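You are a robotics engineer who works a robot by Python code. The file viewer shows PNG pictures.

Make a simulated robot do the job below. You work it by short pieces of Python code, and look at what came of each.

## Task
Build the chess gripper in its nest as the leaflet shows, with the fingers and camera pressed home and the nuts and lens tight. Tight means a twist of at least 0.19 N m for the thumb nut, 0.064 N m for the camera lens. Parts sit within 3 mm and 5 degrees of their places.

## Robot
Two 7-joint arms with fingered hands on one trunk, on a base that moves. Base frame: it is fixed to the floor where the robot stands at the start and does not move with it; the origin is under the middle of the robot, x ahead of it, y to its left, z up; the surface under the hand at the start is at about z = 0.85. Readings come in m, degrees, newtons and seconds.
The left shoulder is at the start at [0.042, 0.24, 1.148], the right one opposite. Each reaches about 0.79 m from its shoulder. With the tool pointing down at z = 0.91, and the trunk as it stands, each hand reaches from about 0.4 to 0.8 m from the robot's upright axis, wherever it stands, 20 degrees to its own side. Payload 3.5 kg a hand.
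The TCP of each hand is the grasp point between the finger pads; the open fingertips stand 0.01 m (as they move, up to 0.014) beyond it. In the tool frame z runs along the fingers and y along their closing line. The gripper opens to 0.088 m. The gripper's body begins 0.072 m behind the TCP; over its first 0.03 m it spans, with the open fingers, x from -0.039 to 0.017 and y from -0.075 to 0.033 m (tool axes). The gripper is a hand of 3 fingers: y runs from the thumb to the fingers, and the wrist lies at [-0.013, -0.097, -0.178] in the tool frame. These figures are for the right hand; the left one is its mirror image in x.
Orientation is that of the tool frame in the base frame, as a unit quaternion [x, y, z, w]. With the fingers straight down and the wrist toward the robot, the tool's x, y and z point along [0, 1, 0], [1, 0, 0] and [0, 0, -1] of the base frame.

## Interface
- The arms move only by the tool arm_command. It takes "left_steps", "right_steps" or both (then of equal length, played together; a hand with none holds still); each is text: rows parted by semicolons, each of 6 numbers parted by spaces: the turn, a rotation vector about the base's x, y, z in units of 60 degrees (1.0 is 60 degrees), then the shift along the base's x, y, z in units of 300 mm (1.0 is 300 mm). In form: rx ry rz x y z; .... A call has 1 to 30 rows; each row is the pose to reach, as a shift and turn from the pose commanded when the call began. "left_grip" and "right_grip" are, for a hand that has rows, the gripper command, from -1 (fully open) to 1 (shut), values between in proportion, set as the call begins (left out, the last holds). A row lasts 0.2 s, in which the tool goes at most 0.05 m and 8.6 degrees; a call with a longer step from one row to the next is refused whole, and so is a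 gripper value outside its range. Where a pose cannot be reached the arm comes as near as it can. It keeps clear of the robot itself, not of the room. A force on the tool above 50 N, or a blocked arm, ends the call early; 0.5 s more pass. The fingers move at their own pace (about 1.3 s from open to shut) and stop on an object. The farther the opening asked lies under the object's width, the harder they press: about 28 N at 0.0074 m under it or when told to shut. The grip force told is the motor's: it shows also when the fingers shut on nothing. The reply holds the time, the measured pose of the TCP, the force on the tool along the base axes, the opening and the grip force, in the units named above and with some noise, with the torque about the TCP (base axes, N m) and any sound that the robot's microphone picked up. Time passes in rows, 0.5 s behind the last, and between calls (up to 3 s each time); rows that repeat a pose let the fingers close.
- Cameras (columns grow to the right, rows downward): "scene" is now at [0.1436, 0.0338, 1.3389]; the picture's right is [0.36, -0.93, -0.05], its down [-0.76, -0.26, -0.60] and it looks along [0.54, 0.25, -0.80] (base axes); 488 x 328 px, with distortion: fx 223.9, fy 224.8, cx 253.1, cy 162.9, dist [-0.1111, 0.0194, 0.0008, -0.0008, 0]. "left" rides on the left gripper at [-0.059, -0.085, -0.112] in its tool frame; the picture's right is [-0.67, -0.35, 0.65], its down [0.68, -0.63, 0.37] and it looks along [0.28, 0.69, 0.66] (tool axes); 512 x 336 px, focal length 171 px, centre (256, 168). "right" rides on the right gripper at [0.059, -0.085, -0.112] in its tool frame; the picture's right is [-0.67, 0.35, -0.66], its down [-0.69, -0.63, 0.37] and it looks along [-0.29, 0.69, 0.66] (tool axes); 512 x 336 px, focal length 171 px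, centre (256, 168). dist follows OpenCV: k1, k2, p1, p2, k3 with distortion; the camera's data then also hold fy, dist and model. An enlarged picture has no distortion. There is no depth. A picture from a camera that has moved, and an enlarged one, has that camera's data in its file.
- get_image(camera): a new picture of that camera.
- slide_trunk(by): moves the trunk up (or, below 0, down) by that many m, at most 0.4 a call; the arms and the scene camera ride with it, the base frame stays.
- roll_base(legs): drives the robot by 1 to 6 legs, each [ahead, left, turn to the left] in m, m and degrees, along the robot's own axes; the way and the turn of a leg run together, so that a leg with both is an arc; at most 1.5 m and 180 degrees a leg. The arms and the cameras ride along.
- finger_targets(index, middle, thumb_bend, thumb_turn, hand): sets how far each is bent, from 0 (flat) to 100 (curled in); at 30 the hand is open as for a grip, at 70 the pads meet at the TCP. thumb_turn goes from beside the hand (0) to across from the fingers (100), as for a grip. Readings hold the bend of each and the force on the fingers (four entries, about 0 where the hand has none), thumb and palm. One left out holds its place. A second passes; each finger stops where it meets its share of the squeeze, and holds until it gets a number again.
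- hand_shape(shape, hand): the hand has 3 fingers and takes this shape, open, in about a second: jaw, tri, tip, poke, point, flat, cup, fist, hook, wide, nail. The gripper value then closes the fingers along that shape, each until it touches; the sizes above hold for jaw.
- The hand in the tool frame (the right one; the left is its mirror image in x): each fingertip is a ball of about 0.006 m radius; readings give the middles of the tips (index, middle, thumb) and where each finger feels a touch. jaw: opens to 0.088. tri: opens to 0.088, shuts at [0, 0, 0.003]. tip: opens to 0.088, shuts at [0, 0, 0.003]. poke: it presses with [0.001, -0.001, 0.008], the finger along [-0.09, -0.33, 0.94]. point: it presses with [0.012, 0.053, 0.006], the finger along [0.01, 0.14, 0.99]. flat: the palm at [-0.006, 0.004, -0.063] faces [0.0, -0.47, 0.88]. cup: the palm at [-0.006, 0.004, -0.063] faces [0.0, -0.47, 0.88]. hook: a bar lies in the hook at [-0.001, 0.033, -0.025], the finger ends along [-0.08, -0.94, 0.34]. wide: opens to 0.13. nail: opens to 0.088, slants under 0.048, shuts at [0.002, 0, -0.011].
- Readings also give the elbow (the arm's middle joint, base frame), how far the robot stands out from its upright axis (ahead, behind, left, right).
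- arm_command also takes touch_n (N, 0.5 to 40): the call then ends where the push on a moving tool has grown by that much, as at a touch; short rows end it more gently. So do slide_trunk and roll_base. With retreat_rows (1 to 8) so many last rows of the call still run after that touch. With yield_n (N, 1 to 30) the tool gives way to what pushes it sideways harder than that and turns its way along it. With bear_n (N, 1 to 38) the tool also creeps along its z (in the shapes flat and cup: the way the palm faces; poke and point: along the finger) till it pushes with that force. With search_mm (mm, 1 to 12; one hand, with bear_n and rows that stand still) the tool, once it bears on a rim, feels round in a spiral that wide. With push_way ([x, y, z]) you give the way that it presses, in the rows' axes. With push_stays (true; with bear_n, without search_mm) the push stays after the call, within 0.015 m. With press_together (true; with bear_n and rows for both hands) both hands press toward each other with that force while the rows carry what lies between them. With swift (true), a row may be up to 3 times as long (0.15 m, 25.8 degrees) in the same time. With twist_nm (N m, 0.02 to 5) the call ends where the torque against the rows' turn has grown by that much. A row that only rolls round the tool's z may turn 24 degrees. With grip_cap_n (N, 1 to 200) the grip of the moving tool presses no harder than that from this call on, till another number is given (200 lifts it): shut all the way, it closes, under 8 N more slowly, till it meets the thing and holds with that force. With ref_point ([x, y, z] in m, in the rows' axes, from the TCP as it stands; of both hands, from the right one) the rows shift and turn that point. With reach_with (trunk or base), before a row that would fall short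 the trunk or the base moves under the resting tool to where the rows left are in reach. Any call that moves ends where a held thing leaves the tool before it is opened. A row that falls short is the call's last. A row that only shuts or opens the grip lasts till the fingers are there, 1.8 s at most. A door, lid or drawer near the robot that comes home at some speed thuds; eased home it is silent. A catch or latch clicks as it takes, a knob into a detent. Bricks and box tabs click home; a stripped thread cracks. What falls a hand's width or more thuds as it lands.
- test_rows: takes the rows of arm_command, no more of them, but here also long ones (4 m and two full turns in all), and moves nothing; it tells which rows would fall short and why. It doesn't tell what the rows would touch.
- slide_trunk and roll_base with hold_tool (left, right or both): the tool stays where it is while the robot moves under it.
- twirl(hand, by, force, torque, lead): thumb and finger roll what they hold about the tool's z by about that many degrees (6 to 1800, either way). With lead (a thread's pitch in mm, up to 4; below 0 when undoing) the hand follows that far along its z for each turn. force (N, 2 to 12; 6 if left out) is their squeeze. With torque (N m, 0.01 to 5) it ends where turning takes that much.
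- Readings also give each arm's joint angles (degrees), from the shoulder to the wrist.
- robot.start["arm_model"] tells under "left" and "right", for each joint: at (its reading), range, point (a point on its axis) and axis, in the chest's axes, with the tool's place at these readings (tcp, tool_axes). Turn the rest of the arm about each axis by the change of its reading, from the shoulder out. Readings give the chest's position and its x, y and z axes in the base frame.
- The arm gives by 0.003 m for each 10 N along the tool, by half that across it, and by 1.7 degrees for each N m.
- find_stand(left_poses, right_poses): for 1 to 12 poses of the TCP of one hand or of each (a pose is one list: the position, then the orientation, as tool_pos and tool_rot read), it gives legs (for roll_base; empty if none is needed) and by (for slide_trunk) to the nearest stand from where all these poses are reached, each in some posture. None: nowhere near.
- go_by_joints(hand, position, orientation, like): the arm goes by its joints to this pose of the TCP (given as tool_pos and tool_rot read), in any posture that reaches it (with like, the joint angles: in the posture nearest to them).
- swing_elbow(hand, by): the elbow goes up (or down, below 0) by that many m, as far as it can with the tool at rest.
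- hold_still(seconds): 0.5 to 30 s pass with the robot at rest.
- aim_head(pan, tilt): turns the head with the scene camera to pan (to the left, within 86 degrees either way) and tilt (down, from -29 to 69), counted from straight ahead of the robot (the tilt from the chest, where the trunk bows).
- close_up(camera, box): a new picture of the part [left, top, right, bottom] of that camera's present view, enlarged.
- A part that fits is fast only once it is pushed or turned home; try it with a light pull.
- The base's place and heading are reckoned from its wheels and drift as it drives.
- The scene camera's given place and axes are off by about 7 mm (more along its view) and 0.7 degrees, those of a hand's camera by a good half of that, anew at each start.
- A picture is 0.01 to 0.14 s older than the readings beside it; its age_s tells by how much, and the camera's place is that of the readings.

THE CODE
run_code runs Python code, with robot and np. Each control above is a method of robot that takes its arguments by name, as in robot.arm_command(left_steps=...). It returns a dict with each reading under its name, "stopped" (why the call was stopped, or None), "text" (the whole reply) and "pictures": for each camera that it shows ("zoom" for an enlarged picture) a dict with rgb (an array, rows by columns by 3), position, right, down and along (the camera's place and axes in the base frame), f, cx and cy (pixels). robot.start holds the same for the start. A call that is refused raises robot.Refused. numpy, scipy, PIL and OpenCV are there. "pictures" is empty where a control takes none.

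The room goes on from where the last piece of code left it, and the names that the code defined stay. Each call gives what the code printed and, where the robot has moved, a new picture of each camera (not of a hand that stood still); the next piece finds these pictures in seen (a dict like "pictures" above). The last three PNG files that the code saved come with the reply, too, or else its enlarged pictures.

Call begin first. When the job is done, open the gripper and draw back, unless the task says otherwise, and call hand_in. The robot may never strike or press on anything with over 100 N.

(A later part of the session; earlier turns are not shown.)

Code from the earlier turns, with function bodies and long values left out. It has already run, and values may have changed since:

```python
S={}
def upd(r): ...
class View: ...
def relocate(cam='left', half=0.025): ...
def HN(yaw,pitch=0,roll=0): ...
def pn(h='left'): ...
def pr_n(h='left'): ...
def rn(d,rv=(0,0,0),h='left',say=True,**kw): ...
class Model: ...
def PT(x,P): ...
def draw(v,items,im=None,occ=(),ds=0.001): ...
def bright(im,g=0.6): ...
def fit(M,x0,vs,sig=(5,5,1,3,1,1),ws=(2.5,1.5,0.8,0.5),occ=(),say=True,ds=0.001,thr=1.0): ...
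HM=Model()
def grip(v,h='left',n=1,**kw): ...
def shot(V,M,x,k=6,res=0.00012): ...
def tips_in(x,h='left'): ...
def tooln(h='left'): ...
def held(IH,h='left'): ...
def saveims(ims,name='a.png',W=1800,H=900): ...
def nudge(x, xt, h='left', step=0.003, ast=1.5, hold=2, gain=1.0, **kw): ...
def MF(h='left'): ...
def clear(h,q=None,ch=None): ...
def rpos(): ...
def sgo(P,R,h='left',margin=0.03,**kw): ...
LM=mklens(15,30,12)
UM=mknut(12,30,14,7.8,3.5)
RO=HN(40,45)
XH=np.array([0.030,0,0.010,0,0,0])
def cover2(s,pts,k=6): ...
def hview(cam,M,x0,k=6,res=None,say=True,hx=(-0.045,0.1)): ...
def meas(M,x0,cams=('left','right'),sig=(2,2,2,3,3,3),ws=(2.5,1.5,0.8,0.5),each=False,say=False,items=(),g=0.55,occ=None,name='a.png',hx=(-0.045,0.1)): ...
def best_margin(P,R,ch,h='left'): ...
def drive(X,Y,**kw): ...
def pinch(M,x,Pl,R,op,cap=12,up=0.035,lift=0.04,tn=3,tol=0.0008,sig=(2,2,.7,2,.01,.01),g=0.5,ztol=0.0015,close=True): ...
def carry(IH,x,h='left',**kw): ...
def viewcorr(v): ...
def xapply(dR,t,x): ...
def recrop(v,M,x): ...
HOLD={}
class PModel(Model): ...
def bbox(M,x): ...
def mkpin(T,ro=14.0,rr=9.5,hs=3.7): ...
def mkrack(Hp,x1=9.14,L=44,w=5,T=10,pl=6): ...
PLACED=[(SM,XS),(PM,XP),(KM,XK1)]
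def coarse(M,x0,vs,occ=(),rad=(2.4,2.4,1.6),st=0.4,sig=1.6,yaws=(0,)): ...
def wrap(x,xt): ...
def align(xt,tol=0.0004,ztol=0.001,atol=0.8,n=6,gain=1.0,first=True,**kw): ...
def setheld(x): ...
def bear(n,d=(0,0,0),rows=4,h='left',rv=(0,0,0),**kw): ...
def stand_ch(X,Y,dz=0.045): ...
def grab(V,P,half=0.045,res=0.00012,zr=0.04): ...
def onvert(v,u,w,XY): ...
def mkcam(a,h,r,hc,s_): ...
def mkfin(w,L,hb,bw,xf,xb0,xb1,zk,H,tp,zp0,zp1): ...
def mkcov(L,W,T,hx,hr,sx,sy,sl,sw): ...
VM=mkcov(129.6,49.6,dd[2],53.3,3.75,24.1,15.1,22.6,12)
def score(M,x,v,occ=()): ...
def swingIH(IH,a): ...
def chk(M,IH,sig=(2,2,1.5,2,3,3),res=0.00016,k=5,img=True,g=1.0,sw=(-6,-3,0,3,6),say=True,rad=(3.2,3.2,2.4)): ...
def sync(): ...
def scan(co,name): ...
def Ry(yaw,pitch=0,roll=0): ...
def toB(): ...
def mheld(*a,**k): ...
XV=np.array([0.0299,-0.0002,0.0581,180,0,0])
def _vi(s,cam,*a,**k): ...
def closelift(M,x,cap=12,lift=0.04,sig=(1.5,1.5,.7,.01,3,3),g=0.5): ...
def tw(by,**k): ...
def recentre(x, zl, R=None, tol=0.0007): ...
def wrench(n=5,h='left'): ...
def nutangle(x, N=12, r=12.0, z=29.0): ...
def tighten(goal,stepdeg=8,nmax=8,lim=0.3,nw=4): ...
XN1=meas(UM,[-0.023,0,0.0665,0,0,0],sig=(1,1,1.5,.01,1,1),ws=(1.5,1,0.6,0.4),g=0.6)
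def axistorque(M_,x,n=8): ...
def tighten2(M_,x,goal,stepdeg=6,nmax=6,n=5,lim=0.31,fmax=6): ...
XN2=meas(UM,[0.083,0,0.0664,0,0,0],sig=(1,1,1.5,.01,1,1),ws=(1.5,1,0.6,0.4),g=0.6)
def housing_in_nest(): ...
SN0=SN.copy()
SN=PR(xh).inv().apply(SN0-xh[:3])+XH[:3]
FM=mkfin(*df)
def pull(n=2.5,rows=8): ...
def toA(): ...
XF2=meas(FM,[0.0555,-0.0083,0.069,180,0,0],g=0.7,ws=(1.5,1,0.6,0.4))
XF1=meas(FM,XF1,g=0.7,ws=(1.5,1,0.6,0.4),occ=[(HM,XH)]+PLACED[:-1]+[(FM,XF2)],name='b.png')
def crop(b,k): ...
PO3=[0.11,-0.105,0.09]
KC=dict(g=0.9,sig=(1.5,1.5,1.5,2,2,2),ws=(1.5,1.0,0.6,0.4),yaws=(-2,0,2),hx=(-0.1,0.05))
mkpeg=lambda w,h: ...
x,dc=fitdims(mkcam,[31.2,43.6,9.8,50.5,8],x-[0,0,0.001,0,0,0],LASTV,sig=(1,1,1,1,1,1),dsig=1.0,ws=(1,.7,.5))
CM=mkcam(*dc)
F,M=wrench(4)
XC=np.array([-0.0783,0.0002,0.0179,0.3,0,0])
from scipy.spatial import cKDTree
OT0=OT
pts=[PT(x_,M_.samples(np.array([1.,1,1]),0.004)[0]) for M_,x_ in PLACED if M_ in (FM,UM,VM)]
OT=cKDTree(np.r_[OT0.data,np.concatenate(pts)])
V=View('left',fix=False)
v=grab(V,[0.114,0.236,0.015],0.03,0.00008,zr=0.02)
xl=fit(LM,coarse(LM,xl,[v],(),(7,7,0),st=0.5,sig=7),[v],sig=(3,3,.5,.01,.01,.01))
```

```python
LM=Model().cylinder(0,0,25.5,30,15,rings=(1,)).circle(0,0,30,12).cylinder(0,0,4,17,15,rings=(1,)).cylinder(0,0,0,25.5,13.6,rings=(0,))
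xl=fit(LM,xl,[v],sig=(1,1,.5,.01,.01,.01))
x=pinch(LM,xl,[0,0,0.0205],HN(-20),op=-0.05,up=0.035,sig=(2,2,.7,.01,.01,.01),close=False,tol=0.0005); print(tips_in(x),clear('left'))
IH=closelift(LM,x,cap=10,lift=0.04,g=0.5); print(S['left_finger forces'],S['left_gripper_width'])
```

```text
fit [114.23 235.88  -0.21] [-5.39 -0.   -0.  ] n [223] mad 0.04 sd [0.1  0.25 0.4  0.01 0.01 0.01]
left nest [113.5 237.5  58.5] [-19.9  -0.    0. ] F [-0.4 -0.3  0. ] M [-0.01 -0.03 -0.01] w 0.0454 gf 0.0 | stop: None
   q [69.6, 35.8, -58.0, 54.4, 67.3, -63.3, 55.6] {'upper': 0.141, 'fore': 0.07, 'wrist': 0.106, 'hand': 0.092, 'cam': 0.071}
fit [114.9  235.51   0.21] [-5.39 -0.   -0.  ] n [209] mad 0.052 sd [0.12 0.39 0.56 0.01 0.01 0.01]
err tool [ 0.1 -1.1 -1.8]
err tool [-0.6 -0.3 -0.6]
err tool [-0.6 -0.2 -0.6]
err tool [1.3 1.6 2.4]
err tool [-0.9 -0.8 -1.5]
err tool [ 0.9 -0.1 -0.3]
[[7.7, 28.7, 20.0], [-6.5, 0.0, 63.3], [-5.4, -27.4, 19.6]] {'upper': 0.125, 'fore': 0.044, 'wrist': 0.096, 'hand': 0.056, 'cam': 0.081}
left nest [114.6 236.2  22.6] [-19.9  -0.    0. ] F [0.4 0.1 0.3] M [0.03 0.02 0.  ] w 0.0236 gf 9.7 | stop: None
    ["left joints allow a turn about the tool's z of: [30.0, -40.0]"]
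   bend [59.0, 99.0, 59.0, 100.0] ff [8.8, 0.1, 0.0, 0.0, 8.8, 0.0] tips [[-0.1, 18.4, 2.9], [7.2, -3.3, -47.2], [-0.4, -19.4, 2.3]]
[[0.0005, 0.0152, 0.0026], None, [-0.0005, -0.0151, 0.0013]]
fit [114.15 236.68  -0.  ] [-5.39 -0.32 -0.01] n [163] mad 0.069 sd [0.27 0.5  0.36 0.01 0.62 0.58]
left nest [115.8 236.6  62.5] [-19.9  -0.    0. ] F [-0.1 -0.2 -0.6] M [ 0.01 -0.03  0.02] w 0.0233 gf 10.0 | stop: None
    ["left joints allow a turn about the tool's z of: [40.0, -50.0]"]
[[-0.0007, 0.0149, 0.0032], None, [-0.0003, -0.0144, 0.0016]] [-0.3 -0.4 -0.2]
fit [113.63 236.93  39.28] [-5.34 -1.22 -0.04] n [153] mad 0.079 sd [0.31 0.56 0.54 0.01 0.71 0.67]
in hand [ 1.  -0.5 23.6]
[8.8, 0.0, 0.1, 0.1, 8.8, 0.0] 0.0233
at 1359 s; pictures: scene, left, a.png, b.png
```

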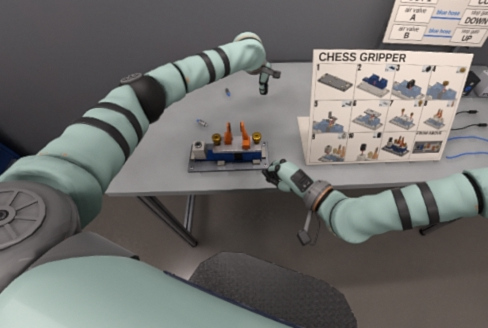

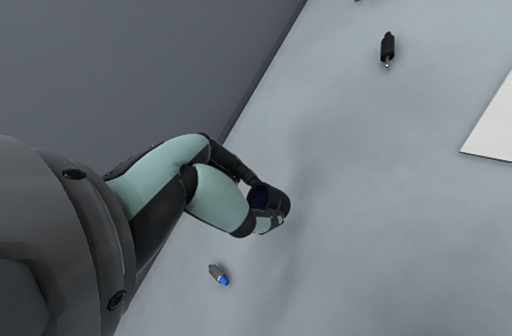

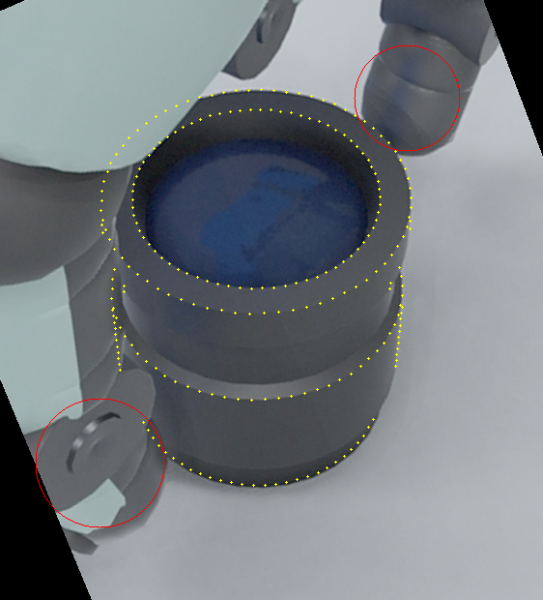

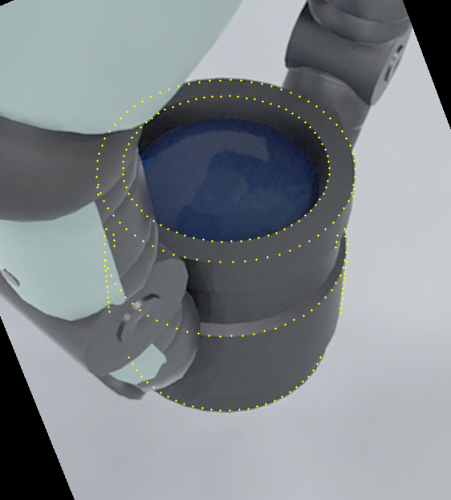

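```python
sgo([0.10,0.22,0.13],HN(-20),step=0.015); sgo([0.03,0.16,0.21],HN(-20),step=0.02); sgo([-0.085,0.06,0.21],HN(-5),step=0.02)
drive(0.06,-0.52); relocate('scene',half=0.02)
sgo(PO3,RO,h='right',step=0.02,margin=0.02)
sgo([-0.08,0.0,0.18],HN(5),step=0.02,hold=1); relocate(half=0.01)
IH=chk(LM,IH,res=0.0001,k=6,rad=(1.6,1.6,1.6),sig=(1.5,1.5,1,.01,3,3),sw=(-3,0,3),img=False); HOLD.update(M=LM,IH=IH)
TL=np.array([XC[0],XC[1],0.0708,held(IH)[3],0,0])
carry(IH,TL+[0,0,0.015,0,0,0],step=0.012,hold=2,touch_n=2,margin=0.02)
KL=dict(g=0.5,sig=(1.5,1.5,1.5,.01,3,3),ws=(1.5,1.0,0.6,0.4),hx=(-0.1,0.05))
x=mheld(each=True,say=True,**KL)
XCm=meas(CM,XC,g=0.9,ws=(1.2,0.8,0.5),hx=(-0.1,0.05),occ=[(HM,XH),(VM,XV),(LM,x)],name='b.png')
```

```text
left nest [100.1 220.2 131. ] [-19.8  -0.    0. ] F [-0.2  0.2 -0.9] M [0.01 0.01 0.  ] w 0.0242 gf 9.9 | stop: None
   q [72.0, 44.6, -56.2, 69.5, 73.7, -75.2, 63.6] {'upper': 0.187, 'fore': 0.113, 'wrist': 0.109, 'hand': 0.119, 'cam': 0.068}
left nest [ 26.8 159.  209.7] [-19.8   0.2  -0. ] F [-0.1  0.1  0.1] M [0.   0.01 0.  ] w 0.0245 gf 10.1 | stop: None
   q [70.2, 64.8, -51.6, 96.9, 86.0, -87.2, 74.3] {'upper': 0.288, 'fore': 0.196, 'wrist': 0.167, 'hand': 0.164, 'cam': 0.167}
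left nest [-81.6  62.5 207.7] [-5.6  0.1  0.1] F [ 0.3  1.  -0.5] M [ 0.01  0.04 -0.02] w 0.0242 gf 9.8 | stop: None
   q [60.3, 91.3, -49.6, 127.2, 88.5, -88.6, 99.0] {'upper': 0.298, 'fore': 0.216, 'wrist': 0.169, 'hand': 0.144, 'cam': 0.172}
robot [ 0.059 -0.521] [-0.2069, -0.0719, 0.2] stop: None
nest moved [-0.  -0.1  0. ] -0.06 n 3 scale 0.9984 {'p': array([0.25825954, 0.17000194, 0.8502    ]), 'a': np.float64(-69.00561761943364)}
right nest [ 110.2 -103.6   88.2] [40.7 44.6 -0. ] F [ 0.7 -0.3 -0.6] M [-0.05 -0.02  0.01] w 0.0805 gf 0.1 | stop: None
   q [82.0, 35.2, -108.1, 112.4, 119.3, 51.7, -65.8] {'upper': 0.253, 'fore': 0.092, 'wrist': 0.088, 'hand': 0.101, 'cam': 0.089}
left nest [-80.   -2.6 180.5] [ 5.2  0.1 -0.2] F [0.5 0.  0.1] M [ 0.   -0.02  0.  ] w 0.024 gf 10.4 | stop: None
   q [60.4, 88.1, -54.2, 133.7, 86.2, -100.4, 121.5] {'upper': 0.299, 'fore': 0.199, 'wrist': 0.146, 'hand': 0.107, 'cam': 0.158}
nest moved [-0.2  0.1  0. ] 0.17 n 2 scale 1.0044 {'p': array([0.25829831, 0.17026035, 0.8502    ]), 'a': np.float64(-68.83548376525172)}
  x [-79.4  -3.9 157.8] [19.5 -0.5 -1.5] score 0.58 in hand [-0.1 -0.9 22.9] turned [-0.1 -0.9  0. ]
left nest [-77.2   3.1 107.1] [4.8 0.5 1.1] F [ 0.6 -0.6 -0.8] M [0.04 0.02 0.  ] w 0.0246 gf 10.4 | stop: None
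   q [52.6, 81.4, -58.8, 130.2, 71.7, -97.6, 123.1] {'upper': 0.285, 'fore': 0.137, 'wrist': 0.089, 'hand': 0.059, 'cam': 0.093}
  left n 1 housing at [ 0.22 -0.34 -0.84] [-0.11  0.01  0.01]
  right n 0 housing at [0.53 0.94 0.05] [-0.05 -0.03 -0.05]
guess [-78.97   2.39  85.74] [19.49 -0.46 -0.02] coarse [-0.4 -0.  -0.4] 0.0
fit [-79.33   1.99  86.06] [19.49  0.08  0.57] n [164] mad 0.046 sd [0.41 0.58 0.6  0.01 0.67 0.57]
fit [-79.59   2.21  85.83] [19.49  0.79  1.02] n [149] mad 0.069 sd [0.83 0.9  0.23 0.01 0.96 0.93]
fit [-79.62   2.38  85.72] [19.49  0.3   0.76] n [160, 119] mad 0.048 sd [0.2  0.22 0.13 0.01 0.52 0.44]
fit [-78.49   0.61  17.93] [0.98 0.54 0.27] n [276, 252] mad 0.104 sd [0.27 0.32 0.12 0.3  0.41 0.35]
at 1372 s; pictures: scene, right, left, a.png, b.png
```

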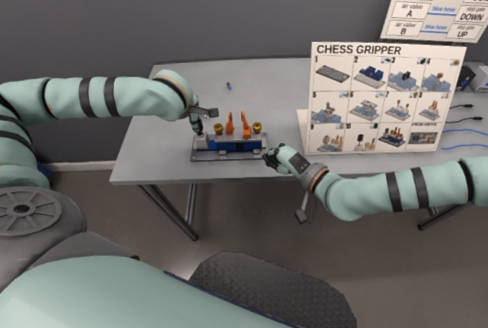

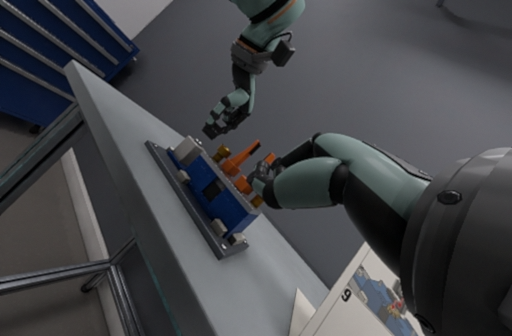

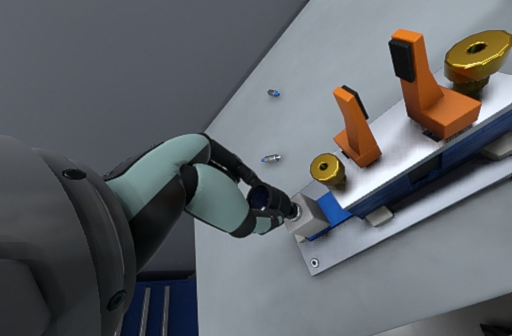

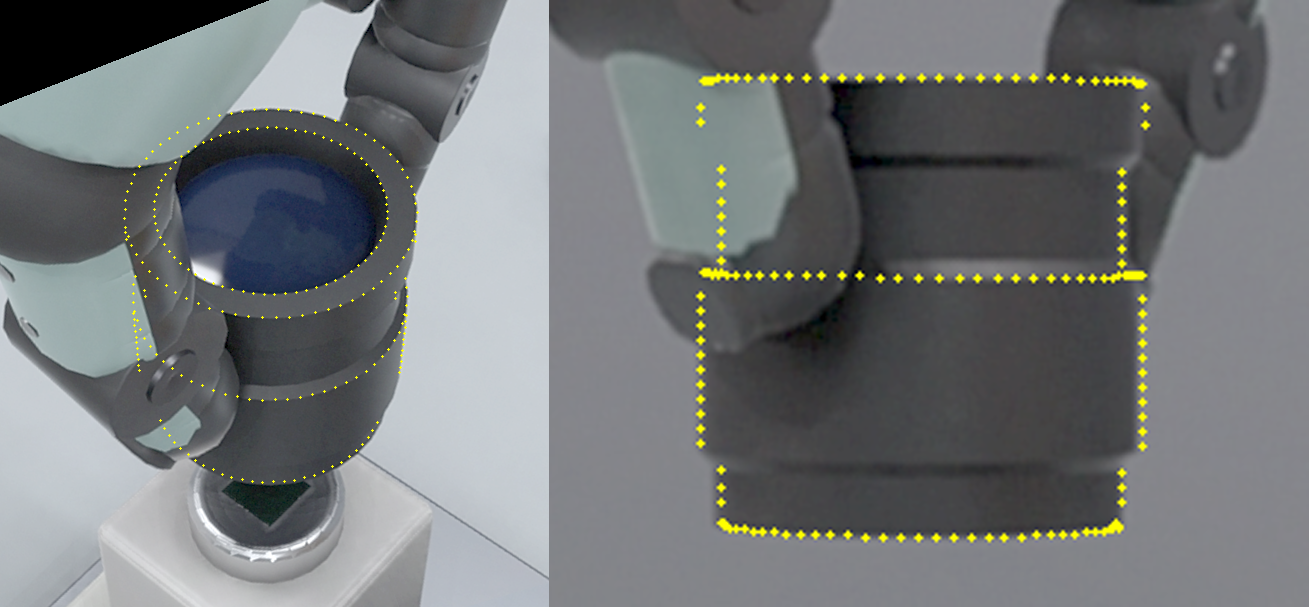

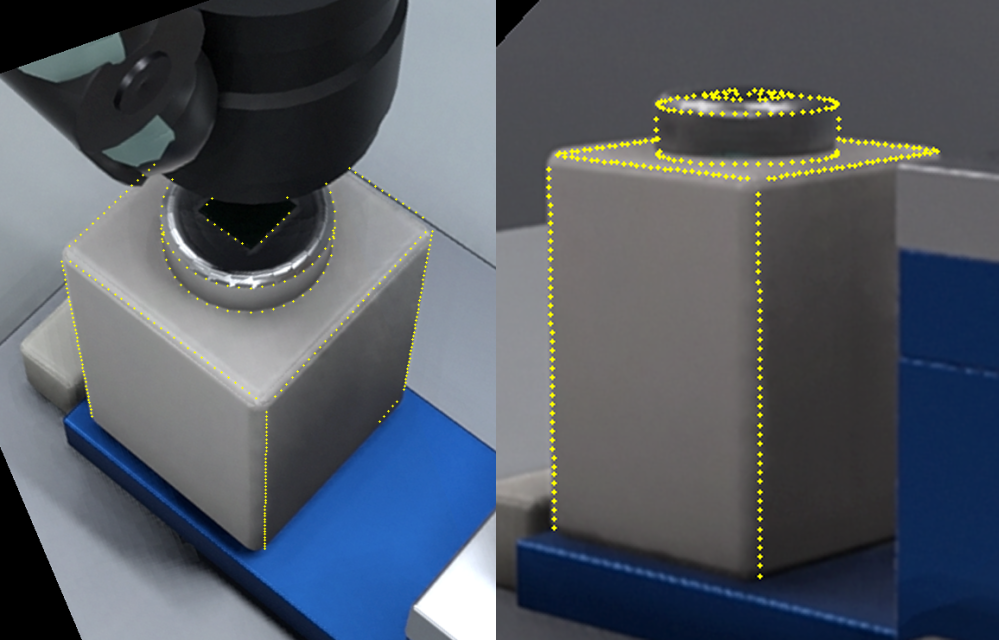

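```python
pm=PT(XCm,np.array([0,0,0.05])); print(pm); TL=np.array([pm[0],pm[1],0.0708,x[3],0,0])
nudge(x,TL+[0,0,0.003,0,0,0],step=0.005,touch_n=2); x=mheld(**KL); TL[3]=x[3]
x=align(TL,tol=0.0004,ztol=0.001,atol=1.0,n=5,**KL)
r=bear(2,rows=14); pr_n(); print(MF()); x=mheld(**KL)
```

```text
[-0.07825591  0.00013547  0.06792983]
left nest [-77.6   1.8  96. ] [4.8 0.5 0.7] F [-0.1 -0.4  0.3] M [-0.01  0.03  0.05] w 0.0246 gf 9.7 | stop: None
    ["left joints allow a turn about the tool's z of: [320.0, -30.0]"]
fit [-77.74   0.18  74.14] [19.48  0.29  0.04] n [164, 198] mad 0.06 sd [0.19 0.21 0.08 0.01 0.4  0.37]
fit [-78.84   0.45  70.55] [19.51  0.33  0.1 ] n [165, 187] mad 0.075 sd [0.21 0.25 0.1  0.01 0.46 0.4 ]
fit [-77.87   0.33  70.72] [19.48  0.49 -0.08] n [167, 207] mad 0.077 sd [0.2  0.23 0.09 0.01 0.42 0.39]
F [-0.1  0.  -0.7]
left nest [-76.6   1.4  87.1] [4.8 0.5 0.7] F [-1.8 -1.6  2.3] M [-0.02 -0.02 -0.01] w 0.0246 gf 10.0 | stop: None
[-0.5 -0.4  0.4]
fit [-78.31   0.05  64.97] [19.5   0.27  0.12] n [166, 162] mad 0.068 sd [0.22 0.25 0.1  0.01 0.46 0.41]
at 1377 s; pictures: scene, left, a.png
```

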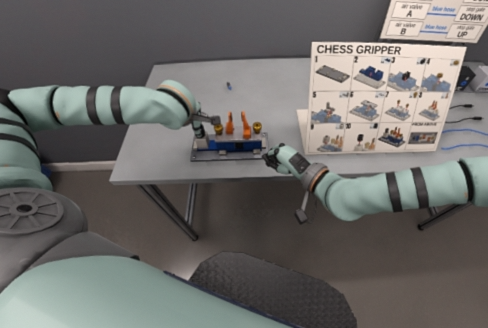

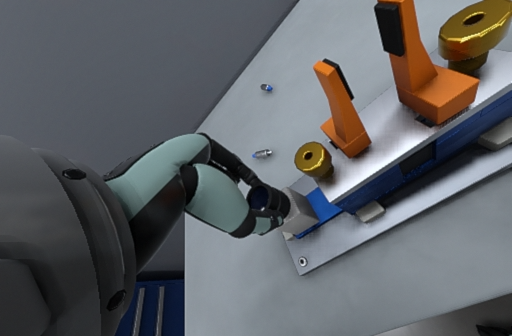

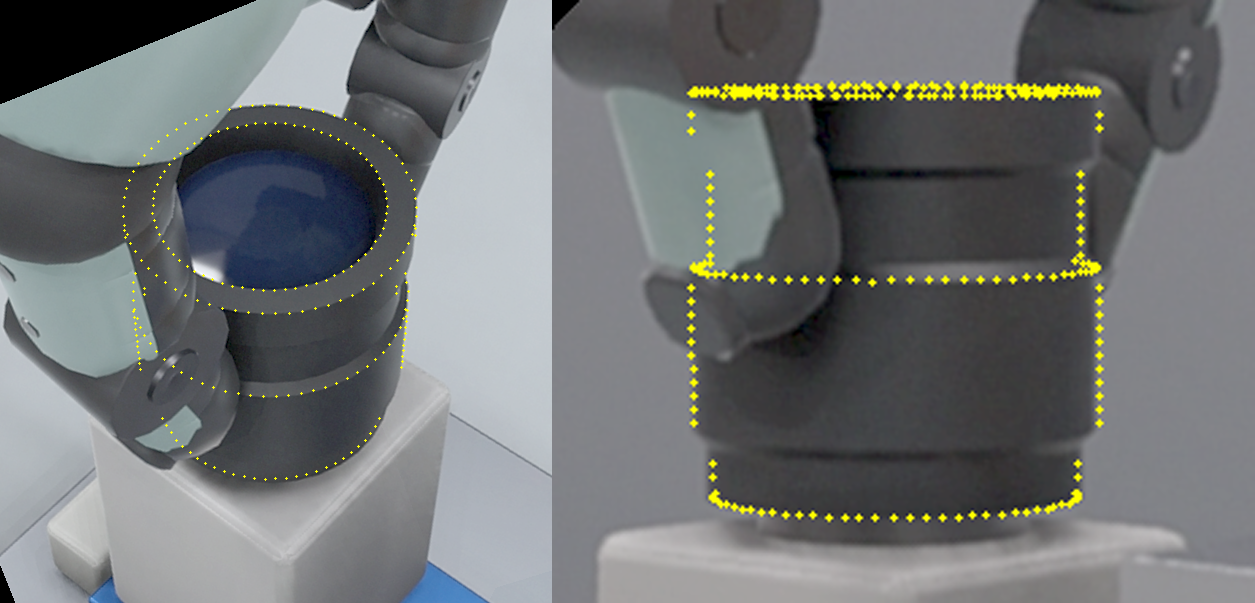

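```python
r=bear(2,rows=10,d=(-0.0002,-0.0002,0)); print(MF()); x=mheld(**KL)
r=tw(360,force=4,lead=0.8)
x=meas(LM,x-[0,0,0.0008,0,0,0],sig=(1,1,1.5,.01,1,1),ws=(1.5,1,0.6,0.4),g=0.5,hx=(-0.1,0.05))
```

```text
[-1.2 -1.   2.2]
fit [-78.35   0.13  64.87] [19.53  0.28  0.09] n [164, 159] mad 0.061 sd [0.22 0.25 0.09 0.01 0.45 0.41]
['fingers rolled: 358.0', 'strokes: 12'] None None
left nest [-76.2   0.1  86. ] [4.8 0.5 0.7] F [ 0.1  0.2 -0.6] M [-0.01 -0.01  0.03] w 0.0321 gf 0.0 | stop: None
fit [-78.48   0.21  63.68] [19.53  0.41  0.16] n [174, 184] mad 0.058 sd [0.19 0.22 0.09 0.01 0.37 0.35]
at 1404 s; pictures: scene, left, a.png
```

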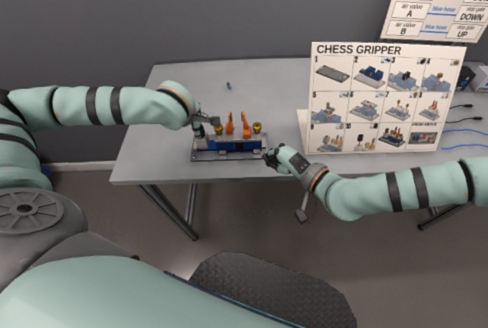

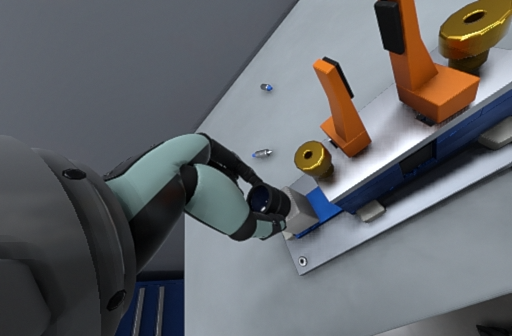

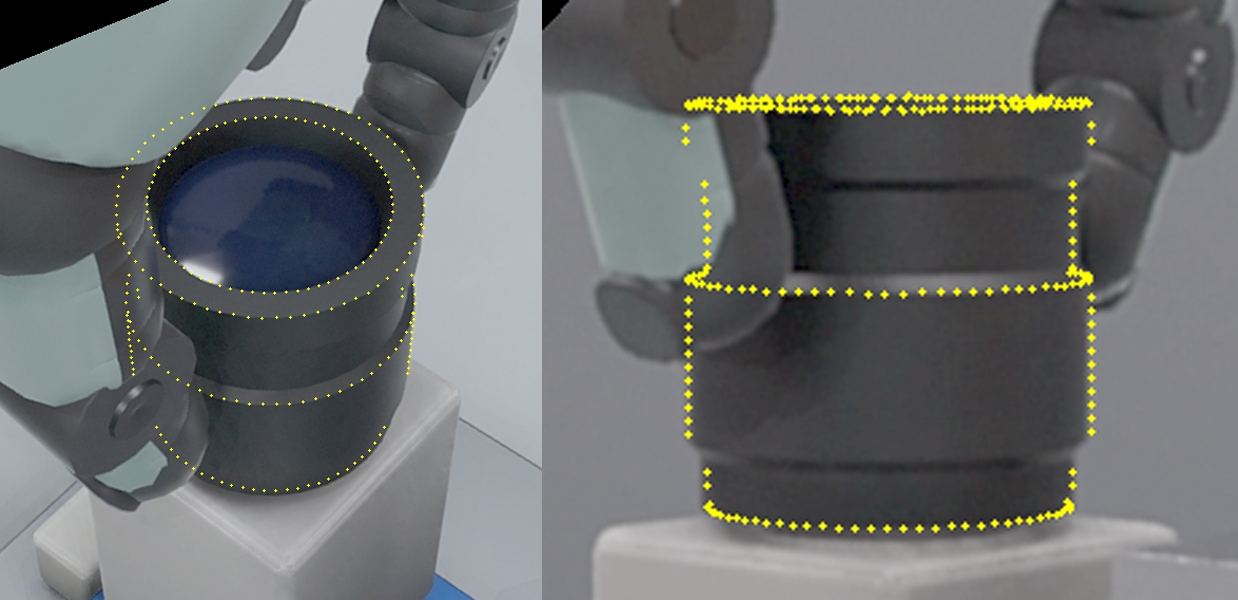

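```python
x=recentre(x,0.0205)
r=tw(720,force=4,lead=1.0)
x=meas(LM,[x[0],x[1],0.062,0,0,0] if False else [-0.0784,0.0002,0.062,0,0,0],sig=(1,1,1.5,.01,1,1),ws=(1.5,1,0.6,0.4),g=0.5,hx=(-0.1,0.05),occ=[(HM,XH),(VM,XV)])
```

```text
err tool [ 0.9  0.1 -0.1]
err tool [ 0.2 -0.7 -1.3]
['fingers rolled: 485.0', 'strokes: 14', 'stopped: it turns too hard, or the strokes slip, at about 0.10 N m'] it turns too hard, or the strokes slip, at about 0.10 N m None
left nest [-77.3   2.3  85.1] [4.8 0.5 0.7] F [ 0.9 -0.1  0.1] M [ 0.01 -0.   -0.01] w 0.0293 gf 0.0 | stop: it turns too hard, or the strokes slip, at about 0.10 N m
fit [-77.83  -0.54  63.29] [0.   0.21 0.01] n [211, 210] mad 0.074 sd [0.19 0.2  0.09 0.01 0.35 0.35]
at 1435 s; pictures: scene, a.png
```

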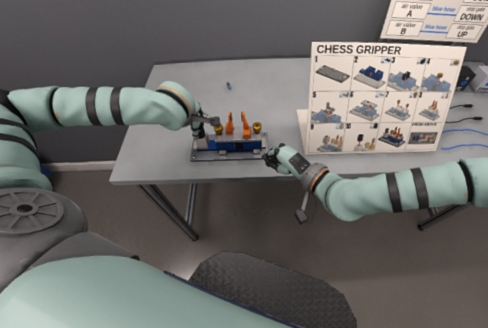

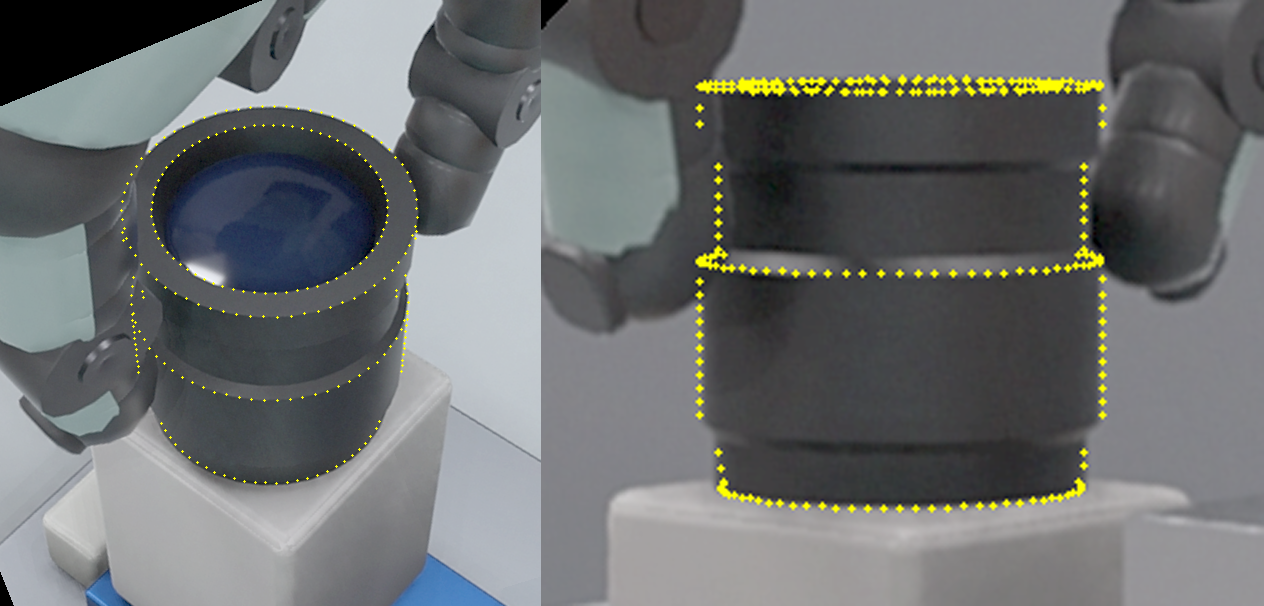

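```python
grip(-0.05,n=2); rn([0,0,0.04],step=0.005,touch_n=3)
BM=Model().box((-16,16),(-16,16),(0,76))
vs=[hview(c_,BM,XC,hx=(-0.1,0.05),res=r_) for c_,r_ in(('left',0.00011),('right',0.00012))]
xcam=XC.copy(); xlen=np.array([XC[0],XC[1],0.0625,0,0,0])
for i in range(2):
    xcam=fit(CM,xcam,vs,sig=(1.5,1.5,1,1,.5,.5),ws=(1.5,1,.6,.4),occ=[(HM,XH),(VM,XV),(LM,xlen)]); xlen=fit(LM,xlen,vs,sig=(1.5,1.5,1.5,.01,1,1),ws=(1.5,1,.6,.4))
print('lens rel. to block',((xlen[:3]-xcam[:3])*1e3).round(2),'block height',dc[1])
saveims([bright(v['rgb'],0.5) for v in vs],H=900)
```

```text
left nest [-77.3   2.3  85. ] [4.8 0.5 0.7] F [-0.2 -0.2 -0.7] M [ 0.02 -0.02  0.03] w 0.044 gf 0.1 | stop: None
    ["left joints allow a turn about the tool's z of: [60.0, -30.0]"]
   bend [48.0, 93.0, 51.0, 100.0] ff [0.0, 0.1, 0.1, 0.0, 0.1, 0.1] tips [[0.4, 28.4, 4.0], [7.3, -3.9, -39.8], [0.0, -29.4, 2.6]]
left nest [-77.7   0.  126.4] [4.8 0.5 0.7] F [-0.8 -0.3 -0.7] M [ 0.04  0.01 -0.02] w 0.044 gf 0.1 | stop: None
    ["left joints allow a turn about the tool's z of: [170.0, -30.0]"]
  left n 1 housing at [ 0.32 -0.32 -0.65] [-0.12  0.01  0.01]
  right n 0 housing at [-0.77  0.66 -1.12] [-0.01 -0.03 -0.16]
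fit [-78.03  -0.06  17.35] [0.98 0.1  0.1 ] n [178, 175] mad 0.05 sd [0.25 0.28 0.13 0.32 0.34 0.31]
fit [-78.1   -0.24  63.14] [-0.    0.23  0.16] n [222, 254] mad 0.086 sd [0.16 0.17 0.08 0.01 0.34 0.33]
fit [-78.04  -0.06  17.37] [1.1  0.17 0.15] n [180, 178] mad 0.053 sd [0.25 0.28 0.13 0.32 0.33 0.31]
fit [-78.1   -0.24  63.15] [-0.    0.25  0.19] n [223, 254] mad 0.082 sd [0.16 0.17 0.08 0.01 0.33 0.32]
lens rel. to block [-0.07 -0.17 45.77] block height 43.85543905649682
at 1438 s; pictures: scene, left, a.png
```

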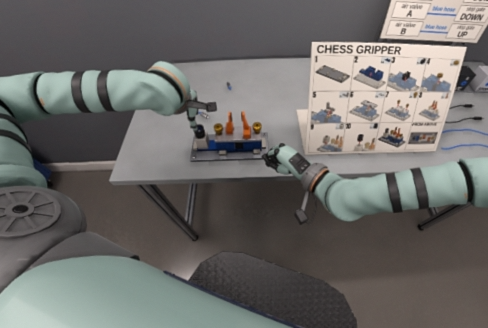

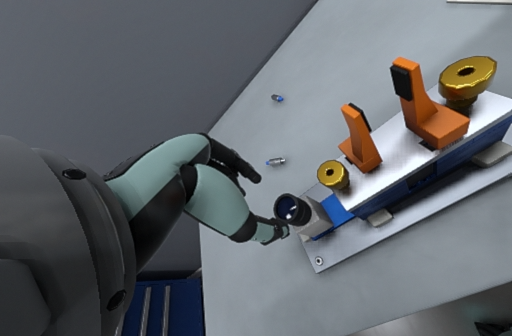

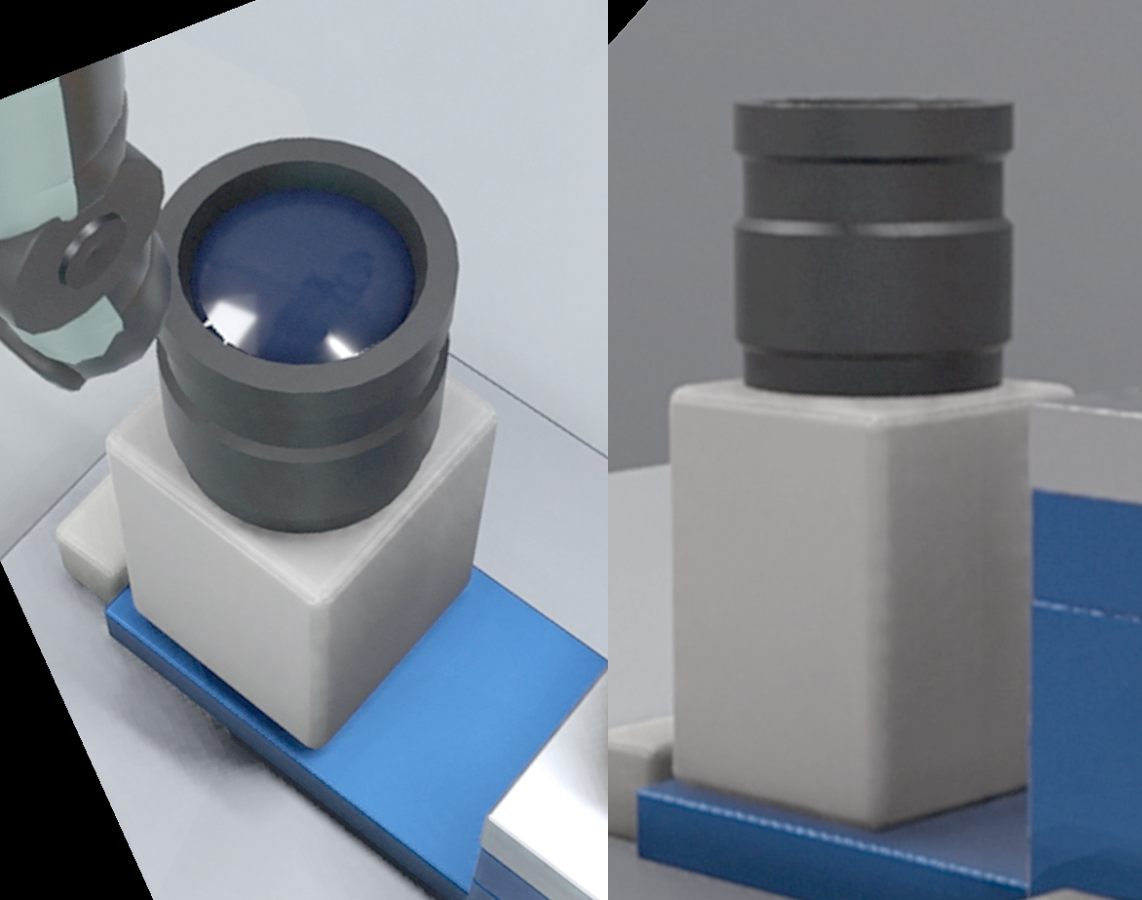

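```python
XLN=np.array([-0.0782,0,0.0632,0,0,0])
x=pinch(LM,XLN,[0,0,0.0205],HN(8),op=0.0,up=0.03,sig=(2,2,.7,.01,.01,.01),close=False,tol=0.0005); print(tips_in(x))
F0,M0=wrench(30); print(F0.round(2),M0.round(3))
grip(1,n=6,grip_cap_n=11)
def lenscheck(n=16):
    F,M=wrench(n); V=View('left',fix=False); v=shot(V,LM,x,6,0.0001); xx=fit(LM,coarse(LM,x,[v],(),(3,3,1.2),sig=3),[v],sig=(2,2,.7,.01,.01,.01),say=False)
    p,R=tooln(); d=p-xx[:3]; F=F-F0; t=(M-M0)[2]+d[0]*F[1]-d[1]*F[0]; print('yaw %.1f'%pn()[1][0],'F',F.round(1),'off',(d[:2]*1e3).round(1),'Mz %.3f'%(M-M0)[2],'torque %.3f'%t,S['left_finger forces']); return t
t=lenscheck()
for i in range(5):
    if t>0.08: break
    r=rn([0,0,0],[0,0,-2.5],ast=1,hold=1,say=False); t=lenscheck()
    if r.get('sound'): print(r['sound'])
```

```text
left nest [-78.    1.2 115.8] [7.9 0.2 0.4] F [ 0.8  0.1 -0.4] M [-0.01  0.01 -0.01] w 0.0451 gf 0.2 | stop: None
   q [53.4, 81.6, -58.1, 130.9, 74.6, -100.4, 127.1] {'upper': 0.288, 'fore': 0.142, 'wrist': 0.094, 'hand': 0.065, 'cam': 0.099}
fit [-77.07  -0.62  62.96] [ 0. -0. -0.] n [207] mad 0.049 sd [0.26 0.32 0.54 0.01 0.01 0.01]
err tool [-0.3 -0.1 -0.2]
[[-3.9, 29.0, 19.1], [-7.0, -4.0, 62.6], [3.5, -28.1, 20.0]]
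[ 0.01  0.01 -0.08] [-0.001  0.002 -0.005]
left nest [-78.    0.7  84.8] [7.9 0.2 0.4] F [-0.1  0.6 -0.9] M [-0.02 -0.    0.  ] w 0.024 gf 11.2 | stop: None
    ["left joints allow a turn about the tool's z of: [60.0, -30.0]"]
   bend [60.0, 100.0, 59.0, 100.0] ff [10.4, 0.0, 0.1, 0.1, 9.8, 0.0] tips [[-0.1, 17.6, 2.7], [7.9, -2.1, -48.9], [-0.6, -20.0, 3.5]]
yaw 7.8 F [ 0.2  0.3 -0. ] off [-0.3  2.3] Mz 0.025 torque 0.024 [10.6, 0.0, 0.0, 0.1, 10.4, 0.0]
yaw 5.9 F [ 1.7 -1.3  0.1] off [0.2 2.4] Mz 0.103 torque 0.099 [9.6, 0.0, 0.0, 0.0, 11.4, 0.1]
at 1476 s; pictures: scene, left, a.png
```

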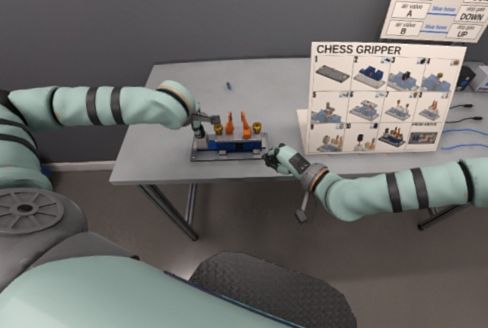

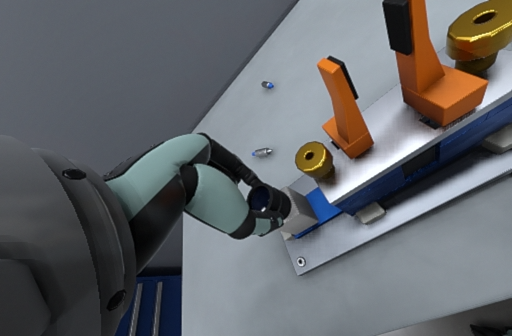

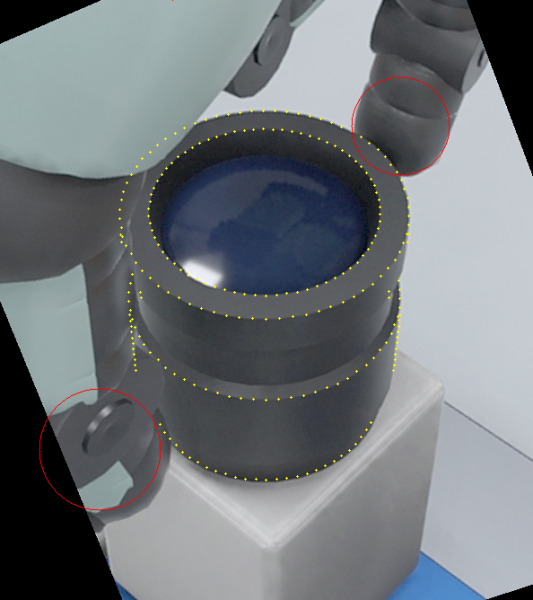

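```python
t=lenscheck(10)
rn([0,0,0],[0,0,2],ast=1,hold=1,say=False); grip(-0.1,n=3); rn([0,0,0.05],step=0.005,touch_n=3)
vs=[hview(c_,BM,XC,hx=(-0.1,0.05),res=r_,say=False) for c_,r_ in(('left',0.00011),('right',0.00012))]
for i in range(2):
    xcam=fit(CM,xcam,vs,sig=(1.5,1.5,1,1,.5,.5),ws=(1.5,1,.6,.4),occ=[(HM,XH),(VM,XV),(LM,xlen)],say=i); xlen=fit(LM,xlen,vs,sig=(1.5,1.5,1.5,.01,1,1),ws=(1.5,1,.6,.4),say=i)
sgo([-0.085,0.0,0.21],HN(0),step=0.02,margin=0.02); sgo([-0.02,0.07,0.215],HN(-10),step=0.02,hold=2)
SNh=SN.copy(); SN=SN0.copy(); relocate(half=0.01); xh,v=housing_in_nest(); SN=SNh; relocate(half=0.01)
V=View('left'); top=grab(V,[0.0,0,0.07],0.125,0.0002,zr=0.07)
for nm,M_,x_,sg in(('cover',VM,XV,(1,1,.5,1,.3,.3)),('finger far',FM,XF1,(2,2,.5,3,1,1)),('finger near',FM,XF2,(2,2,.5,3,1,1)),('nut1',UM,XN1,(1,1,.5,.01,.3,.3)),('nut2',UM,XN2,(1,1,.5,.01,.3,.3))):
    print(nm,end=' '); fit(M_,x_,[top],sig=sg,ws=(1.5,1,.6),occ=[o for o in PLACED if o[1] is not x_ and o[0] in(FM,UM,CM)])
print('nut angles',nutangle(XN1)[0][3].round(0),nutangle(XN2)[0][3].round(0))
saveims([bright(top['rgb'],0.7)],H=1100)
```

```text
yaw 5.9 F [ 1.9 -1.3  0.2] off [0.2 2.4] Mz 0.107 torque 0.102 [9.6, 0.1, 0.1, 0.0, 11.2, 0.1]
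left nest [-77.    2.4  86.3] [ 7.5 -0.   0. ] F [0.5 0.5 1. ] M [0.02 0.02 0.03] w 0.0493 gf 0.2 | stop: None
    ["left joints allow a turn about the tool's z of: [60.0, -30.0]"]
   bend [48.0, 93.0, 48.0, 100.0] ff [0.0, 0.0, 0.0, 0.0, 0.0, 0.0] tips [[0.3, 29.6, 4.9], [8.4, -2.8, -39.6], [0.1, -31.7, 2.9]]
left nest [-77.    1.7 136.6] [ 7.5 -0.   0. ] F [ 0.3 -0.   0.7] M [-0.   -0.01 -0.04] w 0.0493 gf 0.1 | stop: None
    ["left joints allow a turn about the tool's z of: [160.0, -30.0]"]
fit [-78.24   0.08  17.41] [1.26 0.26 0.24] n [178, 177] mad 0.061 sd [0.26 0.27 0.13 0.32 0.33 0.32]
fit [-78.19  -0.23  63.21] [-0.    0.33  0.24] n [218, 249] mad 0.069 sd [0.16 0.17 0.08 0.01 0.33 0.32]
left nest [-85.4   1.3 208.6] [ 0.4 -0.3 -0.1] F [ 0.2 -0.4 -0.5] M [-0.05 -0.02 -0.01] w 0.0493 gf 0.0 | stop: None
   q [60.6, 91.8, -49.5, 132.4, 90.8, -96.3, 111.5] {'upper': 0.298, 'fore': 0.226, 'wrist': 0.173, 'hand': 0.131, 'cam': 0.185}
left nest [-21.3  69.7 216.3] [-10.    0.3   0.2] F [-0.   1.1  0.4] M [ 0.   -0.02  0.01] w 0.0493 gf 0.0 | stop: None
   q [66.2, 75.7, -50.0, 114.3, 88.1, -95.4, 94.2] {'upper': 0.299, 'fore': 0.202, 'wrist': 0.152, 'hand': 0.131, 'cam': 0.172}
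nest moved [ 2.4 -2.7  0. ] 0.17 n 2 scale 0.9983 {'p': array([0.25660031, 0.16708235, 0.8502    ]), 'a': np.float64(-68.66114681007392)}
fit [29.93  0.37 10.  ] [-0.44  0.    0.  ] n [189] mad 0.048 sd [1.36 0.07 0.1  0.05 0.05 0.05]
2
nest moved [-1.  1.  0.] -0.29 n 2 scale 0.9984 {'p': array([0.2572182 , 0.16838237, 0.8502    ]), 'a': np.float64(-68.9509011708921)}
left screws [(0, [0.2, 0.0]), (1, [-0.2, 0.0])] corr [ 0.  -0.1  0.5] [-0. -0. -0.] res px 0.03
cover fit [29.91 -0.77 57.7 ] [179.65  -0.01  -0.01] n [450] mad 0.057 sd [0.1  0.05 0.3  0.07 0.27 0.27]
finger far fit [ 6.15  7.78 69.24] [-0.17 -0.36  0.4 ] n [353] mad 0.16 sd [0.13 0.16 0.48 0.38 0.25 0.15]
finger near fit [55.23 -9.25 69.2 ] [177.18   0.05  -0.11] n [388] mad 0.109 sd [0.12 0.12 0.46 0.42 0.2  0.13]
nut1 fit [-22.82  -0.42  66.65] [ 0.   -0.32  0.  ] n [121] mad 0.156 sd [0.22 0.19 0.48 0.01 0.29 0.3 ]
nut2 fit [83.38 -0.45 65.81] [-0.   -0.12 -0.1 ] n [123] mad 0.188 sd [0.24 0.18 0.48 0.01 0.29 0.3 ]
nut angles 9.0 27.0
at 1489 s; pictures: scene, left, a.png
```

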